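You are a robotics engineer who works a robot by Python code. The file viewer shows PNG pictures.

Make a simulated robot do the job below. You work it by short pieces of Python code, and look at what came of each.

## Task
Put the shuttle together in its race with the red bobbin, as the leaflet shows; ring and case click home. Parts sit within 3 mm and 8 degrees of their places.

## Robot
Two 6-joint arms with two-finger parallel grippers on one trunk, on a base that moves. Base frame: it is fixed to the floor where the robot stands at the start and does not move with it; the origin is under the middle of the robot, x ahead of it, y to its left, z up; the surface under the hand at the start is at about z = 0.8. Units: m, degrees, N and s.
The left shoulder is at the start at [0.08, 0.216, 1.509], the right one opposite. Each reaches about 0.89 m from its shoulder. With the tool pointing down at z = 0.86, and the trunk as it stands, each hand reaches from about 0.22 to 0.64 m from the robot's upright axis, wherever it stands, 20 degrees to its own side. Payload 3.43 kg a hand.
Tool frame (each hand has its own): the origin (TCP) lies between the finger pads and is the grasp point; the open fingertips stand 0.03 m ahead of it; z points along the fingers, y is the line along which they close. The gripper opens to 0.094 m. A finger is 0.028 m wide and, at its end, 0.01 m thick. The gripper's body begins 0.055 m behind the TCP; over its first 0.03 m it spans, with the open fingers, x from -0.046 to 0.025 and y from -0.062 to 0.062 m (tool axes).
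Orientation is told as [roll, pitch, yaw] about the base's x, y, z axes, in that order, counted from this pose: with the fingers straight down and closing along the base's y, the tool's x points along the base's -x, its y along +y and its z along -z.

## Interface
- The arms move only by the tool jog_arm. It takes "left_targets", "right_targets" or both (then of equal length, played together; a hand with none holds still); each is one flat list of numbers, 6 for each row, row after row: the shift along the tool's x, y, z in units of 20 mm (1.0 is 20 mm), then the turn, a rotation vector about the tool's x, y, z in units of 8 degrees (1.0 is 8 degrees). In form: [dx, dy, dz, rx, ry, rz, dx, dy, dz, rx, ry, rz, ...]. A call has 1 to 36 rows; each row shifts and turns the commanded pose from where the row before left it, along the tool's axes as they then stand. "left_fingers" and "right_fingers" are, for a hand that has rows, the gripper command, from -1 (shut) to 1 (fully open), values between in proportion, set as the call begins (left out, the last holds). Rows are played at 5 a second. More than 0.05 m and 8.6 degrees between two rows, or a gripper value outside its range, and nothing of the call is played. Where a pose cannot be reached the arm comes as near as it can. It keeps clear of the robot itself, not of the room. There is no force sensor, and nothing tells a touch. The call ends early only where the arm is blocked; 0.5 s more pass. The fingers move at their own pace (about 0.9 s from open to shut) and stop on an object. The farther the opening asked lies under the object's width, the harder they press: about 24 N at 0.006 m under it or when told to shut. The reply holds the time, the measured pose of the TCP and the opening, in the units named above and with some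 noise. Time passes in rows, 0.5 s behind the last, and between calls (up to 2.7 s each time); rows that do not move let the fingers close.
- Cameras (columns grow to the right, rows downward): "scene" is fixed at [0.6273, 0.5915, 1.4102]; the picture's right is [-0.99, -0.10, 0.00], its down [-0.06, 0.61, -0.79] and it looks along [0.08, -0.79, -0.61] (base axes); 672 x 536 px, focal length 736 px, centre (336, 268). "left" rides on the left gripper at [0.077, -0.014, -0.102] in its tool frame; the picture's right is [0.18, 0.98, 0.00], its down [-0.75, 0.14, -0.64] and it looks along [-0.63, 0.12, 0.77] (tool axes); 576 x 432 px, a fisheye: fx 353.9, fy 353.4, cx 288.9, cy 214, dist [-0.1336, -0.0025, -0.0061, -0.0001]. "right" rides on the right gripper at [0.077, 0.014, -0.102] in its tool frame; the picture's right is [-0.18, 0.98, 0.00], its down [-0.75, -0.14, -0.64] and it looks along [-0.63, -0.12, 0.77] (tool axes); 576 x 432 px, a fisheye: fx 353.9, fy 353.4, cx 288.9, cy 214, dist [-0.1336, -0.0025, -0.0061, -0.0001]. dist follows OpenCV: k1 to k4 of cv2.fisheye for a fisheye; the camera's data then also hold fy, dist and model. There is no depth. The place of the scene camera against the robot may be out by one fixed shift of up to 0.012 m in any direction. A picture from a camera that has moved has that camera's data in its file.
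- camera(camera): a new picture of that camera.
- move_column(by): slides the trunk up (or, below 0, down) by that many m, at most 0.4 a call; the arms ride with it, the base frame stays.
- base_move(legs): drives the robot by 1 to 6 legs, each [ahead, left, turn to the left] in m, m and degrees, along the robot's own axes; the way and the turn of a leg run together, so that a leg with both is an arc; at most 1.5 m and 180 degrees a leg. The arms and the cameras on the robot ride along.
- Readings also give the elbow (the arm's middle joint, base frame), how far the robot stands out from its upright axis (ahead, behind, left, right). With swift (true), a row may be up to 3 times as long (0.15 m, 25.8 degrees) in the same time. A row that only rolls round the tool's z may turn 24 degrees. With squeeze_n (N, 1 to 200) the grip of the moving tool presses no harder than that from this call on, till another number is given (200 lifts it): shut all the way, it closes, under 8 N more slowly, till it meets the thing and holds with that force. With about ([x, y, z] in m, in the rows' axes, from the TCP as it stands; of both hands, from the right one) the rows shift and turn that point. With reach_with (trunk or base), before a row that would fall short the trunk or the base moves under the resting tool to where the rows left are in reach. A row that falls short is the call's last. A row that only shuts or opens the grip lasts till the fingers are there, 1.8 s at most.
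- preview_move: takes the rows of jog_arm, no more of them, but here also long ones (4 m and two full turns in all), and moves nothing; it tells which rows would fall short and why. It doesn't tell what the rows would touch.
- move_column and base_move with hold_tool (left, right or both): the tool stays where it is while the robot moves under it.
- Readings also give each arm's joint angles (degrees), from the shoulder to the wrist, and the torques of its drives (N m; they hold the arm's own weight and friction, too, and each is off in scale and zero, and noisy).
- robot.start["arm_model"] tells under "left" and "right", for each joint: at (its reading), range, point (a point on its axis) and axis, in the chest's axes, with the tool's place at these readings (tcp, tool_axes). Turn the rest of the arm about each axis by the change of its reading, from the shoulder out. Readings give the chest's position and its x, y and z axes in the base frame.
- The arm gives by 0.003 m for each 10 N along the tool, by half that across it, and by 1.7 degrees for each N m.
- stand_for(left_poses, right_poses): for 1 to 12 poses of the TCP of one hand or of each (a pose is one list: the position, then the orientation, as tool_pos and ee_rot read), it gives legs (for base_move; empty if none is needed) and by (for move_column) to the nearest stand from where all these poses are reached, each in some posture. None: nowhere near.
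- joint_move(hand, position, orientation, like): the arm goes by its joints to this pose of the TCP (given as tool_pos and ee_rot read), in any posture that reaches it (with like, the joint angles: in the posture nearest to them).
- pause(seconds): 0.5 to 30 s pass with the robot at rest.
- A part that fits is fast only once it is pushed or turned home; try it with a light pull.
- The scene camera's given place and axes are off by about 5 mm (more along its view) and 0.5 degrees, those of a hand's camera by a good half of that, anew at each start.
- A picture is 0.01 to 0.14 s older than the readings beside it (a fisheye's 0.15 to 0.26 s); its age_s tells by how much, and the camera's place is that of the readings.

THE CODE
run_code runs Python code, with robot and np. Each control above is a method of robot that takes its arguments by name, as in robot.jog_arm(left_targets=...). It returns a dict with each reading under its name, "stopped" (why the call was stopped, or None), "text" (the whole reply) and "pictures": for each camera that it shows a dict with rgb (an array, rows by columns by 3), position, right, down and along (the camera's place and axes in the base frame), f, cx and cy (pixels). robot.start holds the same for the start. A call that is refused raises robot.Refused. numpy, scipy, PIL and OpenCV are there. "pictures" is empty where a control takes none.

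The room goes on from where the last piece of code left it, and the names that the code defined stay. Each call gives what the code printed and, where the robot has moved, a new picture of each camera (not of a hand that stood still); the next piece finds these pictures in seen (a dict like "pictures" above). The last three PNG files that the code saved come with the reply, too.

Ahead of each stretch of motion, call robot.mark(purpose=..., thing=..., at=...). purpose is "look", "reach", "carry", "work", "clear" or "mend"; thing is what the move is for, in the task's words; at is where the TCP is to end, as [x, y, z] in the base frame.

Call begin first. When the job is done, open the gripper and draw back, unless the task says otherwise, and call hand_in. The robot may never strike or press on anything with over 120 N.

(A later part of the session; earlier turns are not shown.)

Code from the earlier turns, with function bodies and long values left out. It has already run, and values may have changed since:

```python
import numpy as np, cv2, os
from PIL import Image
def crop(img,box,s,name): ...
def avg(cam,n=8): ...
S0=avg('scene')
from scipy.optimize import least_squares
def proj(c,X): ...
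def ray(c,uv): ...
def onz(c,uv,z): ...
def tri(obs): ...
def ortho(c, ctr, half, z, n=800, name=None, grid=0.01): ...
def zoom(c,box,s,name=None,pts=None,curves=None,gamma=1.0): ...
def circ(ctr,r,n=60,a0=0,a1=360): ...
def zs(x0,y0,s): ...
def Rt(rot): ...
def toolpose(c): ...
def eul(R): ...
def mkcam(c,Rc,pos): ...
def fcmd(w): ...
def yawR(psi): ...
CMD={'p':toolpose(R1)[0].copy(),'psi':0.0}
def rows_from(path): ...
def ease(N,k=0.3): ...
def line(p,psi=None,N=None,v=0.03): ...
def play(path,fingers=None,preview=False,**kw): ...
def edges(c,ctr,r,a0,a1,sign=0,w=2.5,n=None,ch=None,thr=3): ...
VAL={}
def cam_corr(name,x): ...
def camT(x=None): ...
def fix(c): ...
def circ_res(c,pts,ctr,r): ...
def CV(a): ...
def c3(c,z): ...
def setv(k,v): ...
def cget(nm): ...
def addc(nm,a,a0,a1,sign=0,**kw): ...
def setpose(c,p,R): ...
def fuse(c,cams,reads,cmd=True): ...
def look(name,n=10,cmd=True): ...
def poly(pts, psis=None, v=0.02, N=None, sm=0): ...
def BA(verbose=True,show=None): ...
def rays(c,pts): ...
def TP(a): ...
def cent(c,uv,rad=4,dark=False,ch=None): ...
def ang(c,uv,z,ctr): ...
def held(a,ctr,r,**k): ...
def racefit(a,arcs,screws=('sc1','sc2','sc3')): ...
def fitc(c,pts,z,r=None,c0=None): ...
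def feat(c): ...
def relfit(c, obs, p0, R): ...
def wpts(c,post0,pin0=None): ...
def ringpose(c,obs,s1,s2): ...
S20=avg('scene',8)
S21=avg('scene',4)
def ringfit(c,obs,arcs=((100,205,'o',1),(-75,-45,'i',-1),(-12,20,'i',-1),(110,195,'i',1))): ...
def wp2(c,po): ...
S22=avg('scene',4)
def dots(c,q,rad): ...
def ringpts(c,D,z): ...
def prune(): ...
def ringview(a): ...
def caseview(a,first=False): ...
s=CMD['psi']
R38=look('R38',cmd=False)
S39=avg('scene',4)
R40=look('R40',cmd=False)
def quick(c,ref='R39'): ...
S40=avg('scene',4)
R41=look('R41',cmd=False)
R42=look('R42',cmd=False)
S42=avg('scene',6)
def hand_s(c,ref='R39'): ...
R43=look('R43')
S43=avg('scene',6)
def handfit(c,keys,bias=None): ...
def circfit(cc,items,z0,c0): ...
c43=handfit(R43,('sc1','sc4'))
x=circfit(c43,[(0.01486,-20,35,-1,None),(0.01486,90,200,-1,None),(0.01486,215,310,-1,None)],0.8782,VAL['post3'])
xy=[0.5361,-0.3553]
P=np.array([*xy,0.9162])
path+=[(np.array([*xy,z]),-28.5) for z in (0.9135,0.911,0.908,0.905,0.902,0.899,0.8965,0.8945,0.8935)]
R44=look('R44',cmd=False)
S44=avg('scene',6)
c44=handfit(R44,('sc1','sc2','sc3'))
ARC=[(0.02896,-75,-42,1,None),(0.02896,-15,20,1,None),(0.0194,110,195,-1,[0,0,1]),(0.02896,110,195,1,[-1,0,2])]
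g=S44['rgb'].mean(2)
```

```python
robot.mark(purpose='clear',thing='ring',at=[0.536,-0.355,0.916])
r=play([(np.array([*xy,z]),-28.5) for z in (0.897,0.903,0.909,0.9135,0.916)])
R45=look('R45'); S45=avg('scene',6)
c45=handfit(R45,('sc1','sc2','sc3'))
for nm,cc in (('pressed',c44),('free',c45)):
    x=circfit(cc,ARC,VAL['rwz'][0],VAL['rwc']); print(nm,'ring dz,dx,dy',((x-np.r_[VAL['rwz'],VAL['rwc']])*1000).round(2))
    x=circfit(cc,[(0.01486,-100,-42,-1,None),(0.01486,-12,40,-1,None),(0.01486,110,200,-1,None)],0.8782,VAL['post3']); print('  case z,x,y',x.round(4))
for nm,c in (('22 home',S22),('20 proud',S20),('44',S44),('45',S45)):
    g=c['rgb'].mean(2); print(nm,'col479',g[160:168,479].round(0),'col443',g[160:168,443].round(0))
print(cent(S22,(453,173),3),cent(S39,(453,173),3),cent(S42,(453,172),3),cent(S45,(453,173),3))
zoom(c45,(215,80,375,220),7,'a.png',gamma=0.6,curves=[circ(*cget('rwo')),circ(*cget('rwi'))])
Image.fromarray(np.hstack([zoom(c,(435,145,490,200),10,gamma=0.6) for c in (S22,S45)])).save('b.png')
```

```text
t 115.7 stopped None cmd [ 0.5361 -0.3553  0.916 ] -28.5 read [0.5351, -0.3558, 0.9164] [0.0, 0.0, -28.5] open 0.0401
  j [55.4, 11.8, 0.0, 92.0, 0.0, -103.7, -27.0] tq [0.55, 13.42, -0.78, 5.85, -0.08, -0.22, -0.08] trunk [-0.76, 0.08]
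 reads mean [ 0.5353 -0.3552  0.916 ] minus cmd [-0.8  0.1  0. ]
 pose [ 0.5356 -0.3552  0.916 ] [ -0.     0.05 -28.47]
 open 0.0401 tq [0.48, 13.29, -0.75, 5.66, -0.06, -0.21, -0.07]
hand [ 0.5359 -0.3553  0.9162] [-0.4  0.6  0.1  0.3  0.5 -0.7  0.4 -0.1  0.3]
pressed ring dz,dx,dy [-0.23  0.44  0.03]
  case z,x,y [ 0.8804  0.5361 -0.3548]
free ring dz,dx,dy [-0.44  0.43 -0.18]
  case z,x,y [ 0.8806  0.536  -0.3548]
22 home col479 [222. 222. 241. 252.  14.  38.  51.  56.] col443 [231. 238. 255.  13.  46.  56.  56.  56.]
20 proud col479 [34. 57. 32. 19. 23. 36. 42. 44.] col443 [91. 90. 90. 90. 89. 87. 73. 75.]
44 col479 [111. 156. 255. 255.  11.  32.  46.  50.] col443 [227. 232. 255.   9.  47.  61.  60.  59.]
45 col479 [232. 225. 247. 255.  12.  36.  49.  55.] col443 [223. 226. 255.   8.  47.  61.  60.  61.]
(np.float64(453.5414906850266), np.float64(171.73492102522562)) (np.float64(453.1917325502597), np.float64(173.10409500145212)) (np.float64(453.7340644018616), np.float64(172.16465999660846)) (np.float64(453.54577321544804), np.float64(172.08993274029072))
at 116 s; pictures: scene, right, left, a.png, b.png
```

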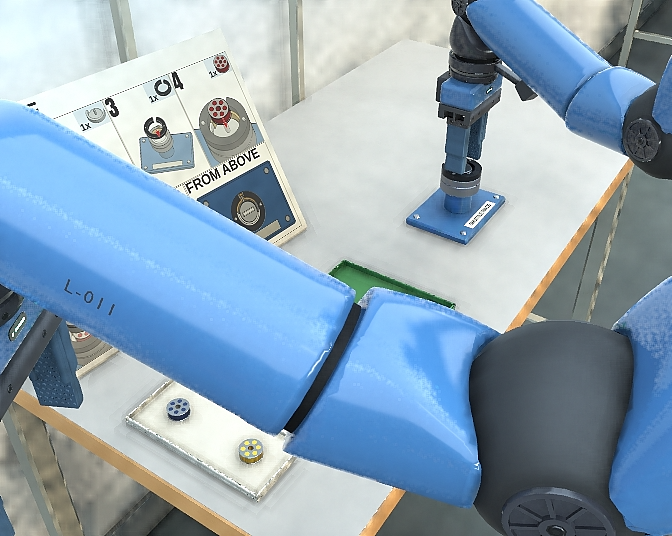

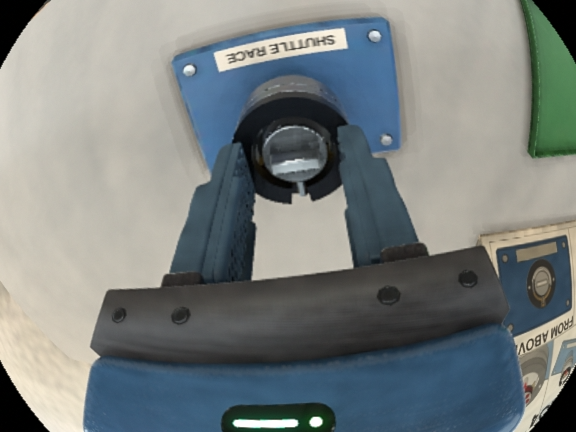

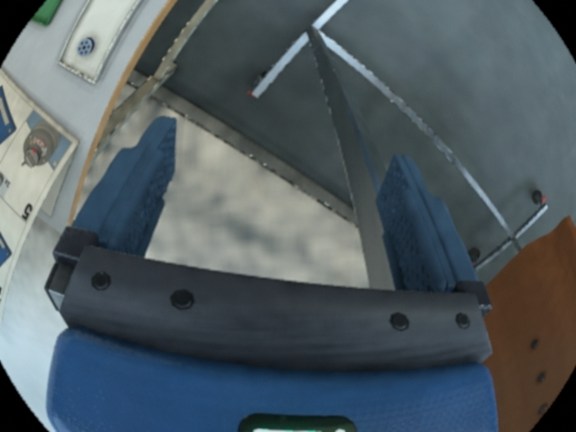

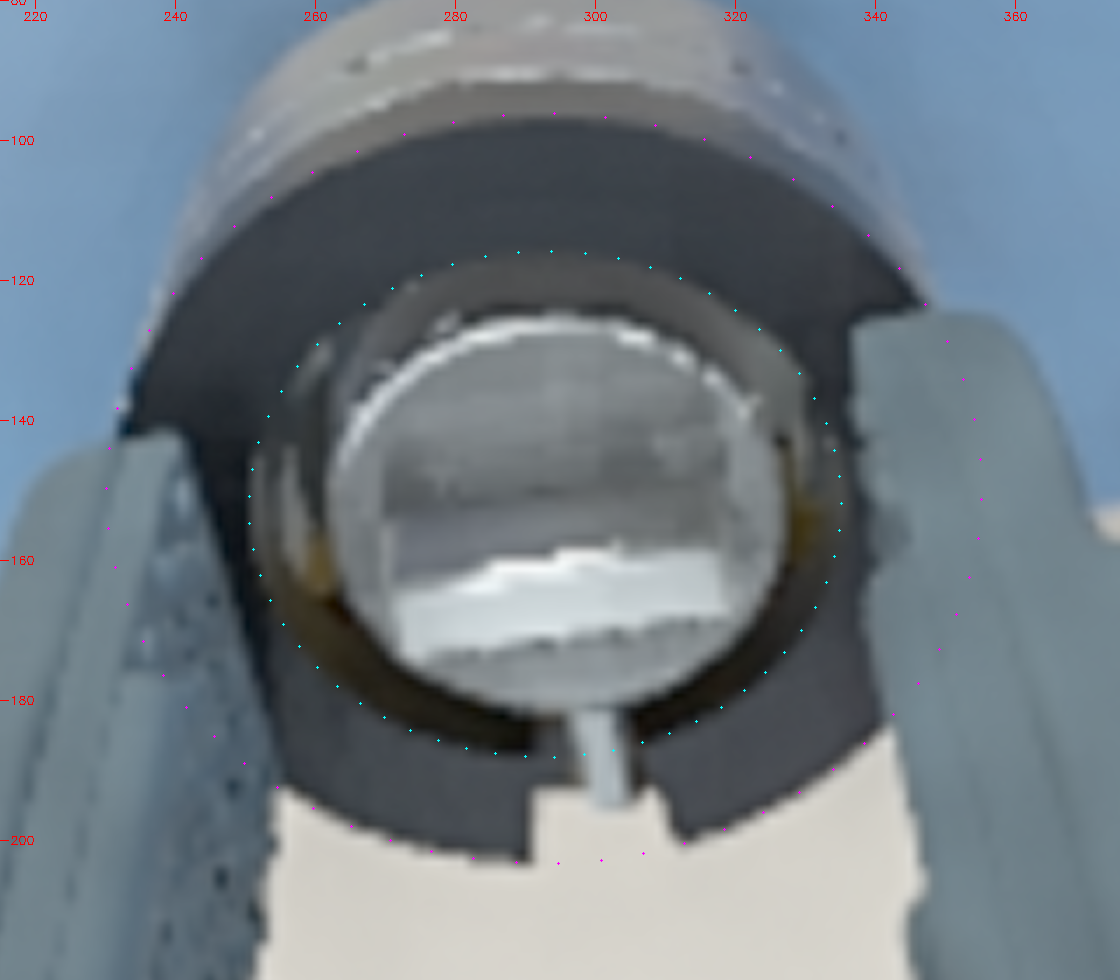

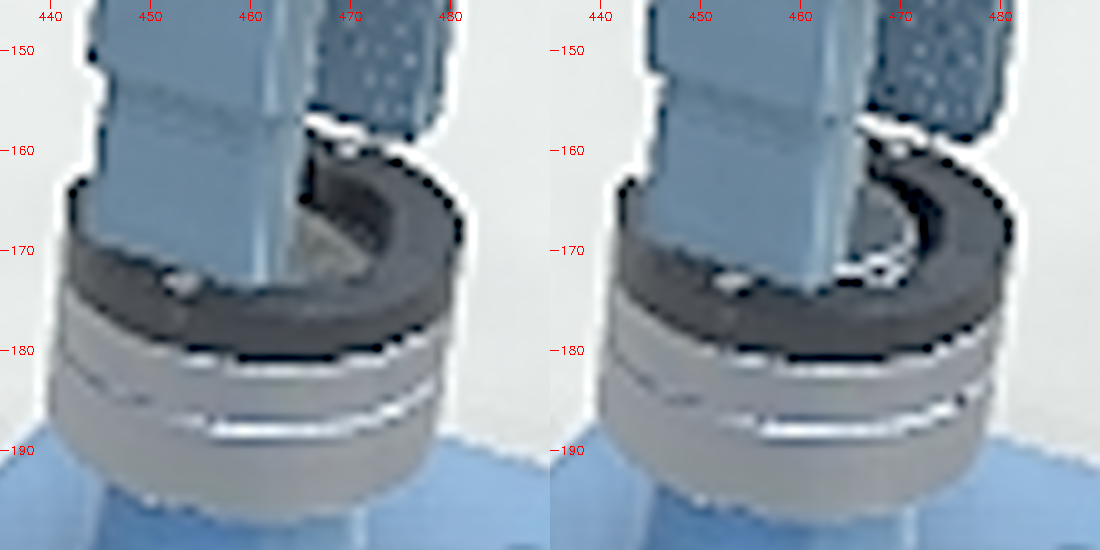

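```python
Image.fromarray(np.vstack([np.hstack([zoom(c,(312,122,345,168),9,gamma=0.8) for c in (R38,R40,R41,R42)]),np.hstack([zoom(c,(244,122,277,168),9,gamma=0.6) for c in (R38,R40,R41,R42)])])).save('a.png')
for nm,c in (('39',S39),('40',S40),('42 lifted',S42),('43',S43),('44',S44),('45',S45)):
    g=c['rgb'].mean(2); print(nm,g[168:176,465].round(0),g[168:176,468].round(0))
z43=zs(215,80,7)
# far rim of the case's top, two views at right angles
E=[(c43,edges(c43,[0.537,-0.3557,0.8782],0.01486,a,b,-1,w=3)) for a,b in((-20,35),(90,200))]+[(c45,edges(c45,[0.537,-0.3557,0.8782],0.01486,a,b,-1,w=3)) for a,b in((-110,-42),(-12,50))]
s_=least_squares(lambda v:np.concatenate([np.linalg.norm(np.array([onz(cc,q,v[0])[:2] for q in pts])-v[1:3],axis=1)-v[3] for cc,pts in E]),[0.8782,0.537,-0.3557,0.0149],x_scale=0.001); print('case',s_.x.round(4),'floor+height',(VAL['racez']-(VAL['hookz']-VAL['discz'])+VAL['casez']-VAL['trayz']).round(4))
print('case finger',ang(c45,z43(612,805),0.8778,s_.x[1:3]),'gap',ang(c45,z43(531,864),0.8785,VAL['rwc']),ang(c45,z43(681,848),0.8785,VAL['rwc']))
ortho(c45,VAL['racec'],0.033,0.8783,800,'b.png',0.005)
```

```text
39 [ 80.  82.  79.  42. 150.  42.  32.  41.] [ 80.  71.  43. 255.   9.  37.  41.  28.]
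40 [76. 79. 80. 53. 35. 56. 37. 42.] [ 86.  80.  43. 255.   8.  38.  38.  27.]
42 lifted [ 93.  86.  77.  32. 110.  22.  40.  29.] [ 79.  28. 255.   9. 234.  23.  36.  39.]
43 [127. 132. 138. 137. 136.  29.  55.  58.] [161. 158. 180. 143.   5.  50.  52.  52.]
44 [ 38.  39.  39.  33. 196.   3.  28.  28.] [ 55.  50.  25. 255.   4. 145.  13.  42.]
45 [ 67.  70.  46.  45. 197.   3.  40.  37.] [ 63.  59.  44. 228.   2. 116.  34.  49.]
case [ 0.8782  0.5372 -0.3558  0.0149] floor+height [0.8784]
case finger (np.float64(0.0241), np.float64(-28.8)) gap (np.float64(0.0292), np.float64(-40.5)) (np.float64(0.0295), np.float64(-19.1))
at 116 s; pictures: a.png, b.png
```

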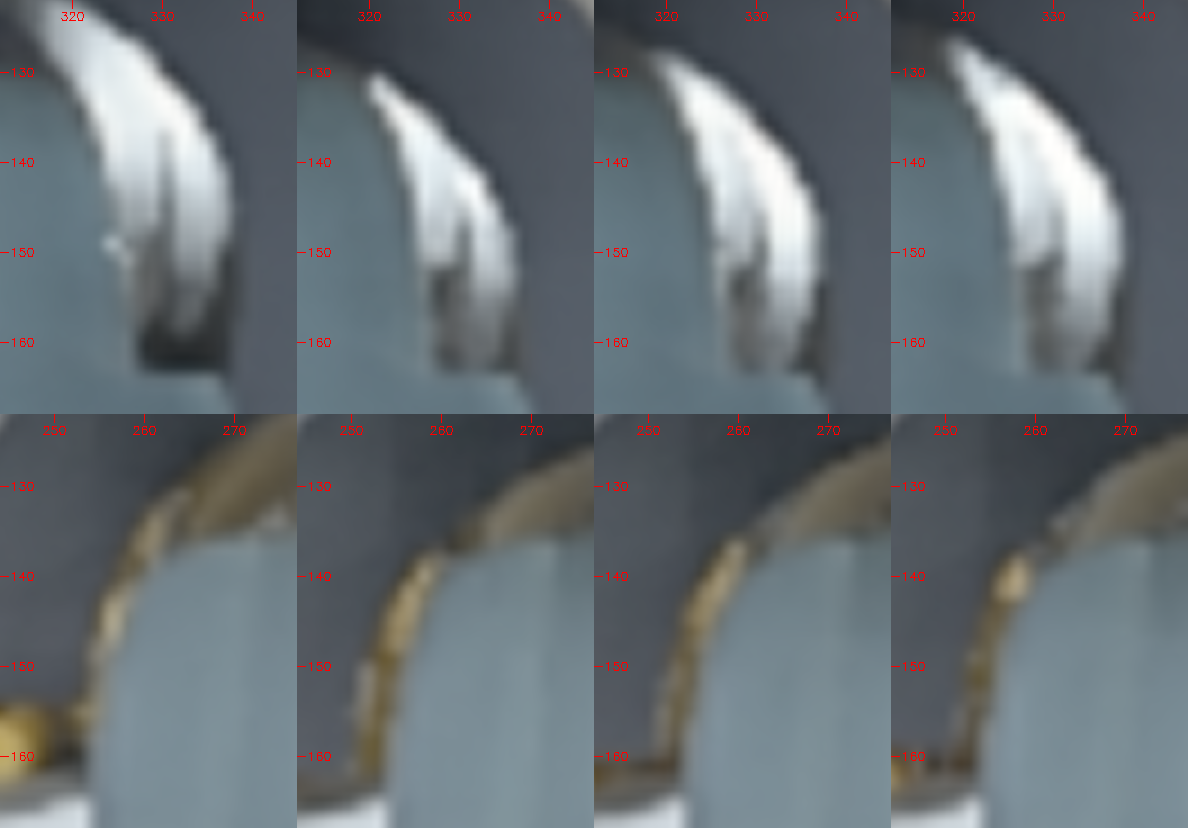

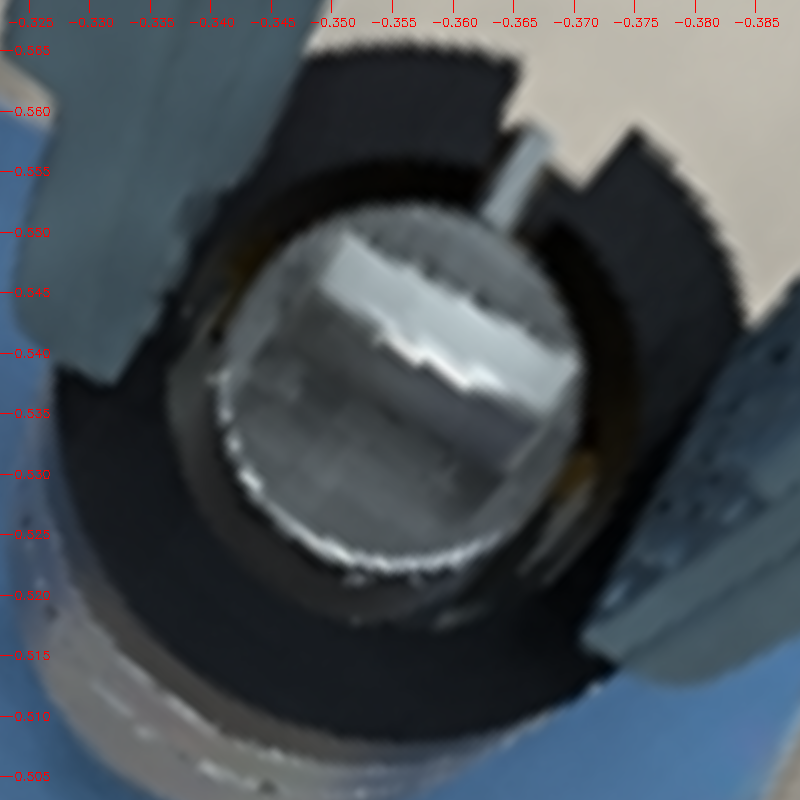

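```python
robot.mark(purpose='clear',thing='shuttle',at=[0.50,-0.337,0.985])
p0=CMD['p'].copy()
path=poly([p0+[0,0,0.025],p0+[-0.012,0.006,0.05],[0.50,-0.337,0.985]],v=0.022)
play(path,preview=True)
r=play(path,fingers=1)
R46=look('R46'); S46=avg('scene',6)
c46=handfit(R46,('sc1','sc2','sc3'))
zoom(c46,(225,85,375,215),7,'a.png',gamma=0.6,curves=[circ(*cget('rwo')),circ([0.5372,-0.3558,0.8782],0.0149)])
Image.fromarray(np.hstack([zoom(c,(435,145,490,200),10,gamma=0.6) for c in (S43,S46)])).save('b.png')
for nm,c in (('45',S45),('46',S46)):
    g=c['rgb'].mean(2); print(nm,'col479',g[160:168,479].round(0),'col443',g[160:168,443].round(0),g[168:176,468].round(0))
Image.fromarray(np.hstack([S0['rgb'],S46['rgb']]).astype(np.uint8)).save('c.png')
```

```text
right hand would fall short: row 5 (row 5: joint 5 at its end (1 is at the shoulder); short by 0.014 m and 0.0 degrees; the last pose is in reach with the trunk moved by 0.05 m; with reach_with the robot looks for a place from which the rows are in reach)
t 117.6 stopped None cmd [ 0.5   -0.337  0.985] -28.5 read [0.5109, -0.3435, 0.9749] [-0.1, -0.1, -28.5] open 0.0937
  j [57.3, 10.0, 0.0, 105.4, 0.0, -115.2, -28.9] tq [0.15, 12.69, -0.61, 5.23, -0.14, -0.26, -0.04] trunk [-0.76, 0.08]
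 reads mean [ 0.5108 -0.3423  0.9757] minus cmd [10.8 -5.3 -9.3]
 pose [ 0.5072 -0.3406  0.9788] [ -0.11  -0.17 -28.4 ]
 open 0.0937 tq [0.39, 12.63, -0.84, 5.35, -0.05, -0.2, -0.04]
hand [ 0.5095 -0.3416  0.9785] [ 1.4  0.8 -0.   1.4 -1.2 -1.1  2.9 -1.4 -0.7]
45 col479 [232. 225. 247. 255.  12.  36.  49.  55.] col443 [223. 226. 255.   8.  47.  61.  60.  61.] [ 63.  59.  44. 228.   2. 116.  34.  49.]
46 col479 [224. 224. 243. 252.  30.  61.  72.  74.] col443 [226. 229. 255.  12.  54.  69.  70.  66.] [180. 178. 183. 252.   3. 125.  55.  62.]
at 118 s; pictures: scene, right, a.png, b.png, c.png
```

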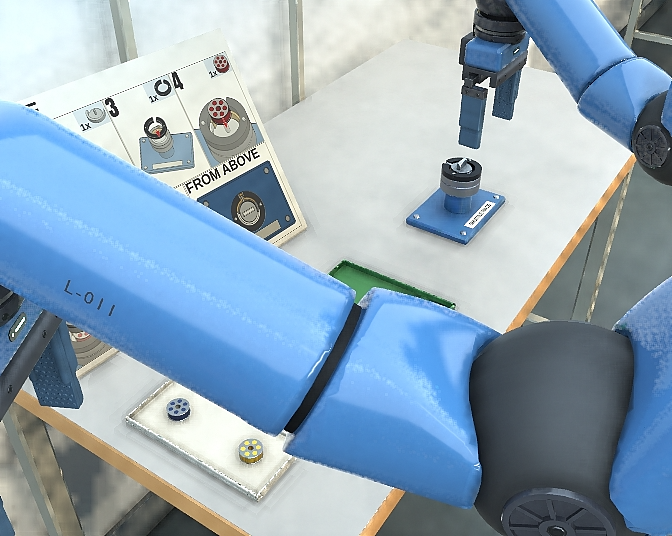

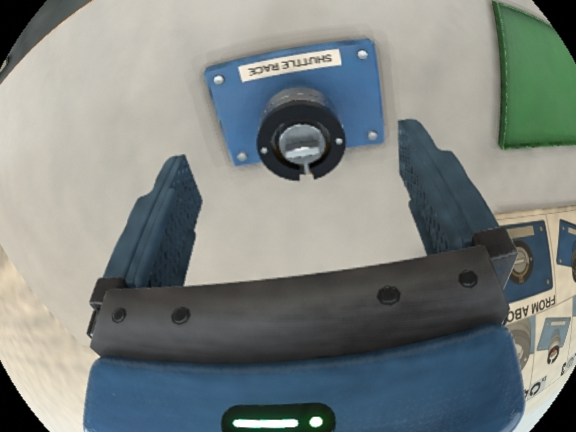

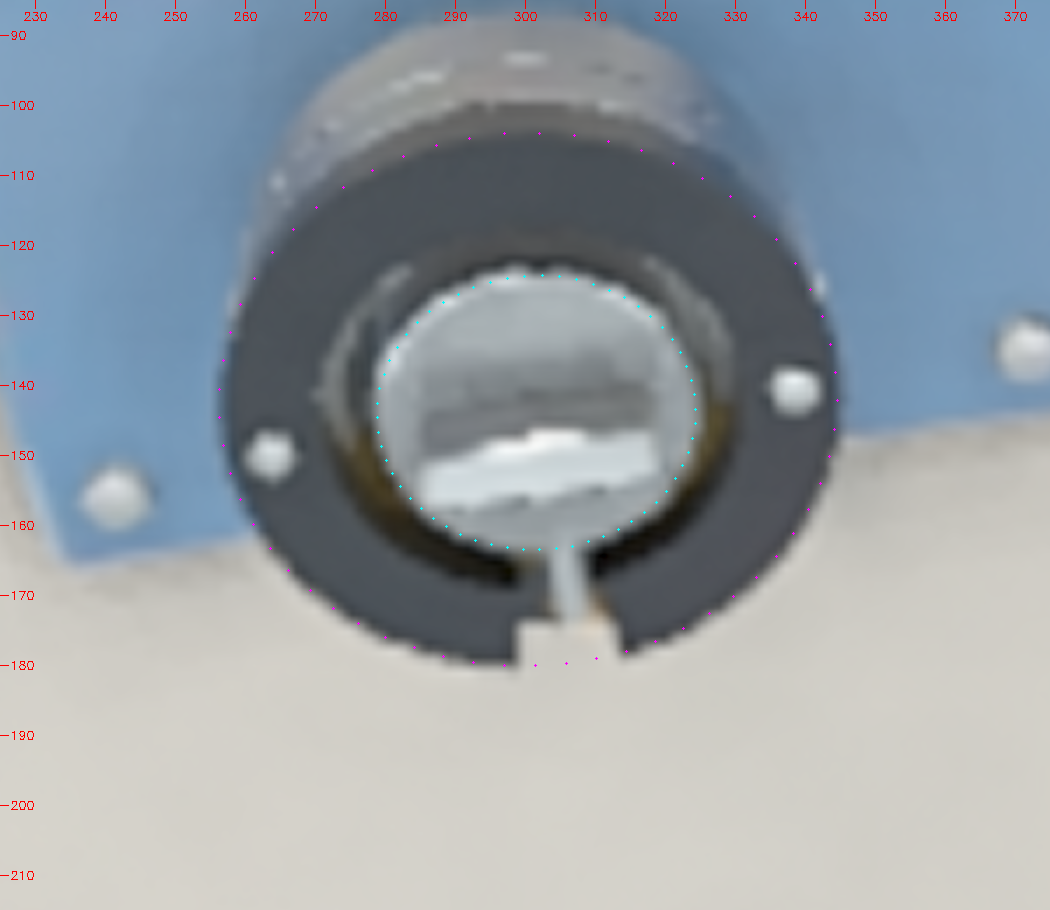

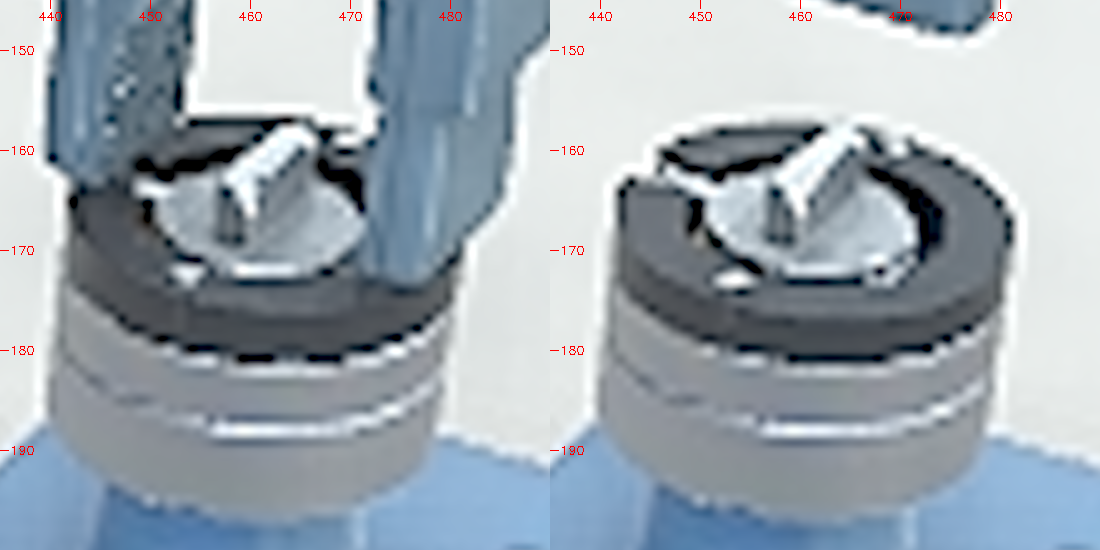

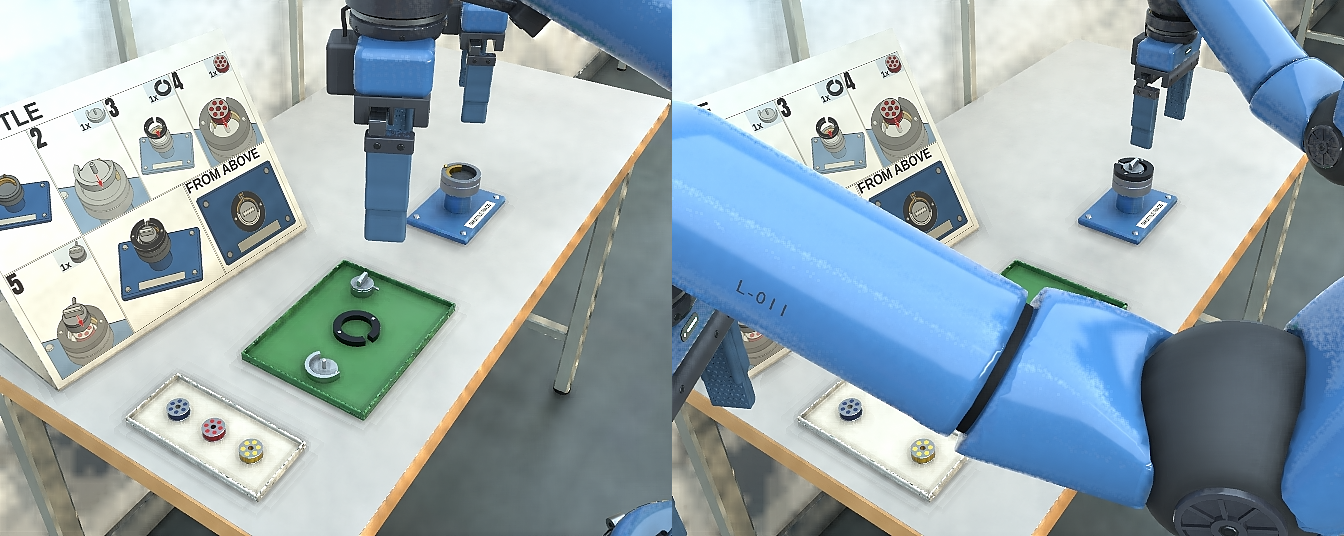

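```python
robot.mark(purpose='clear',thing='shuttle',at=[0.511,-0.343,1.055])
r=robot.move_column(by=0.08); print(r['stopped'],r['right_tool_pos'],r['right_opening'],r['left_tool_pos'])
r=robot.pause(seconds=0.5)
S47=avg('scene',6)
for nm,c in (('46',S46),('47',S47)):
    g=c['rgb'].mean(2); print(nm,'col479',g[160:168,479].round(0),'col443',g[160:168,443].round(0),g[168:176,468].round(0))
```

```text
None [0.5102, -0.3423, 1.0552] 0.0937 [0.8426, 0.3245, 1.1409]
46 col479 [224. 224. 243. 252.  30.  61.  72.  74.] col443 [226. 229. 255.  12.  54.  69.  70.  66.] [180. 178. 183. 252.   3. 125.  55.  62.]
47 col479 [185. 225. 224. 216. 203. 190. 184. 180.] col443 [213. 212. 209. 207. 204. 200. 201. 198.] [180. 174. 174. 171. 166. 166. 166. 164.]
at 120 s; pictures: scene, right, left
```

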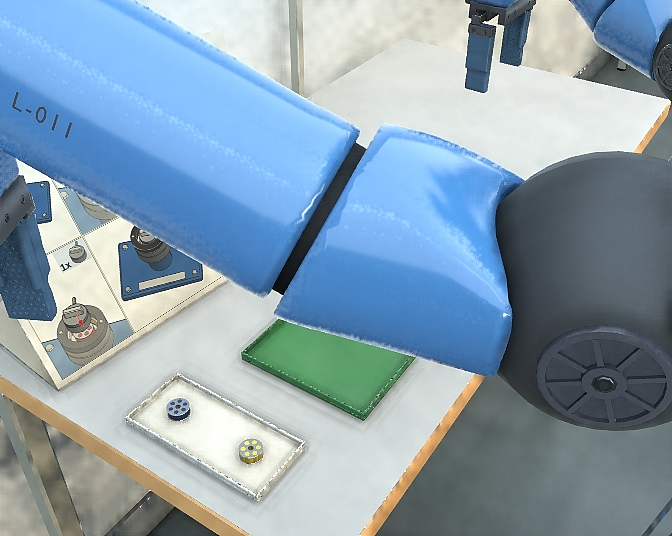

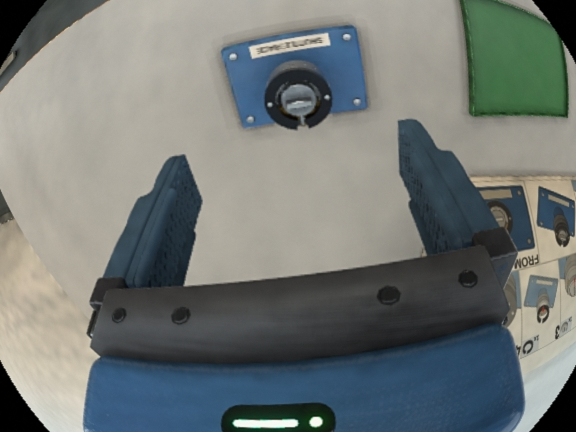

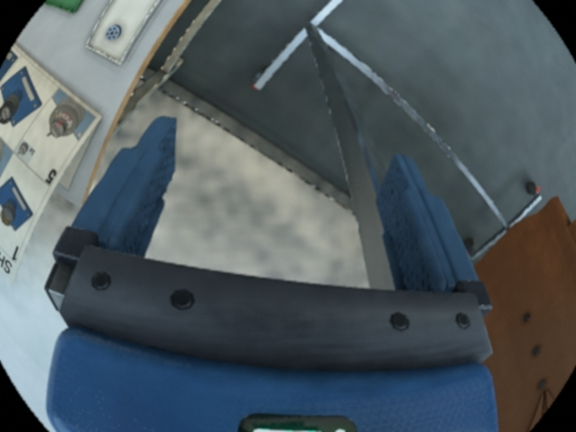

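Request:
hand_in()

```text
Handed in.
```

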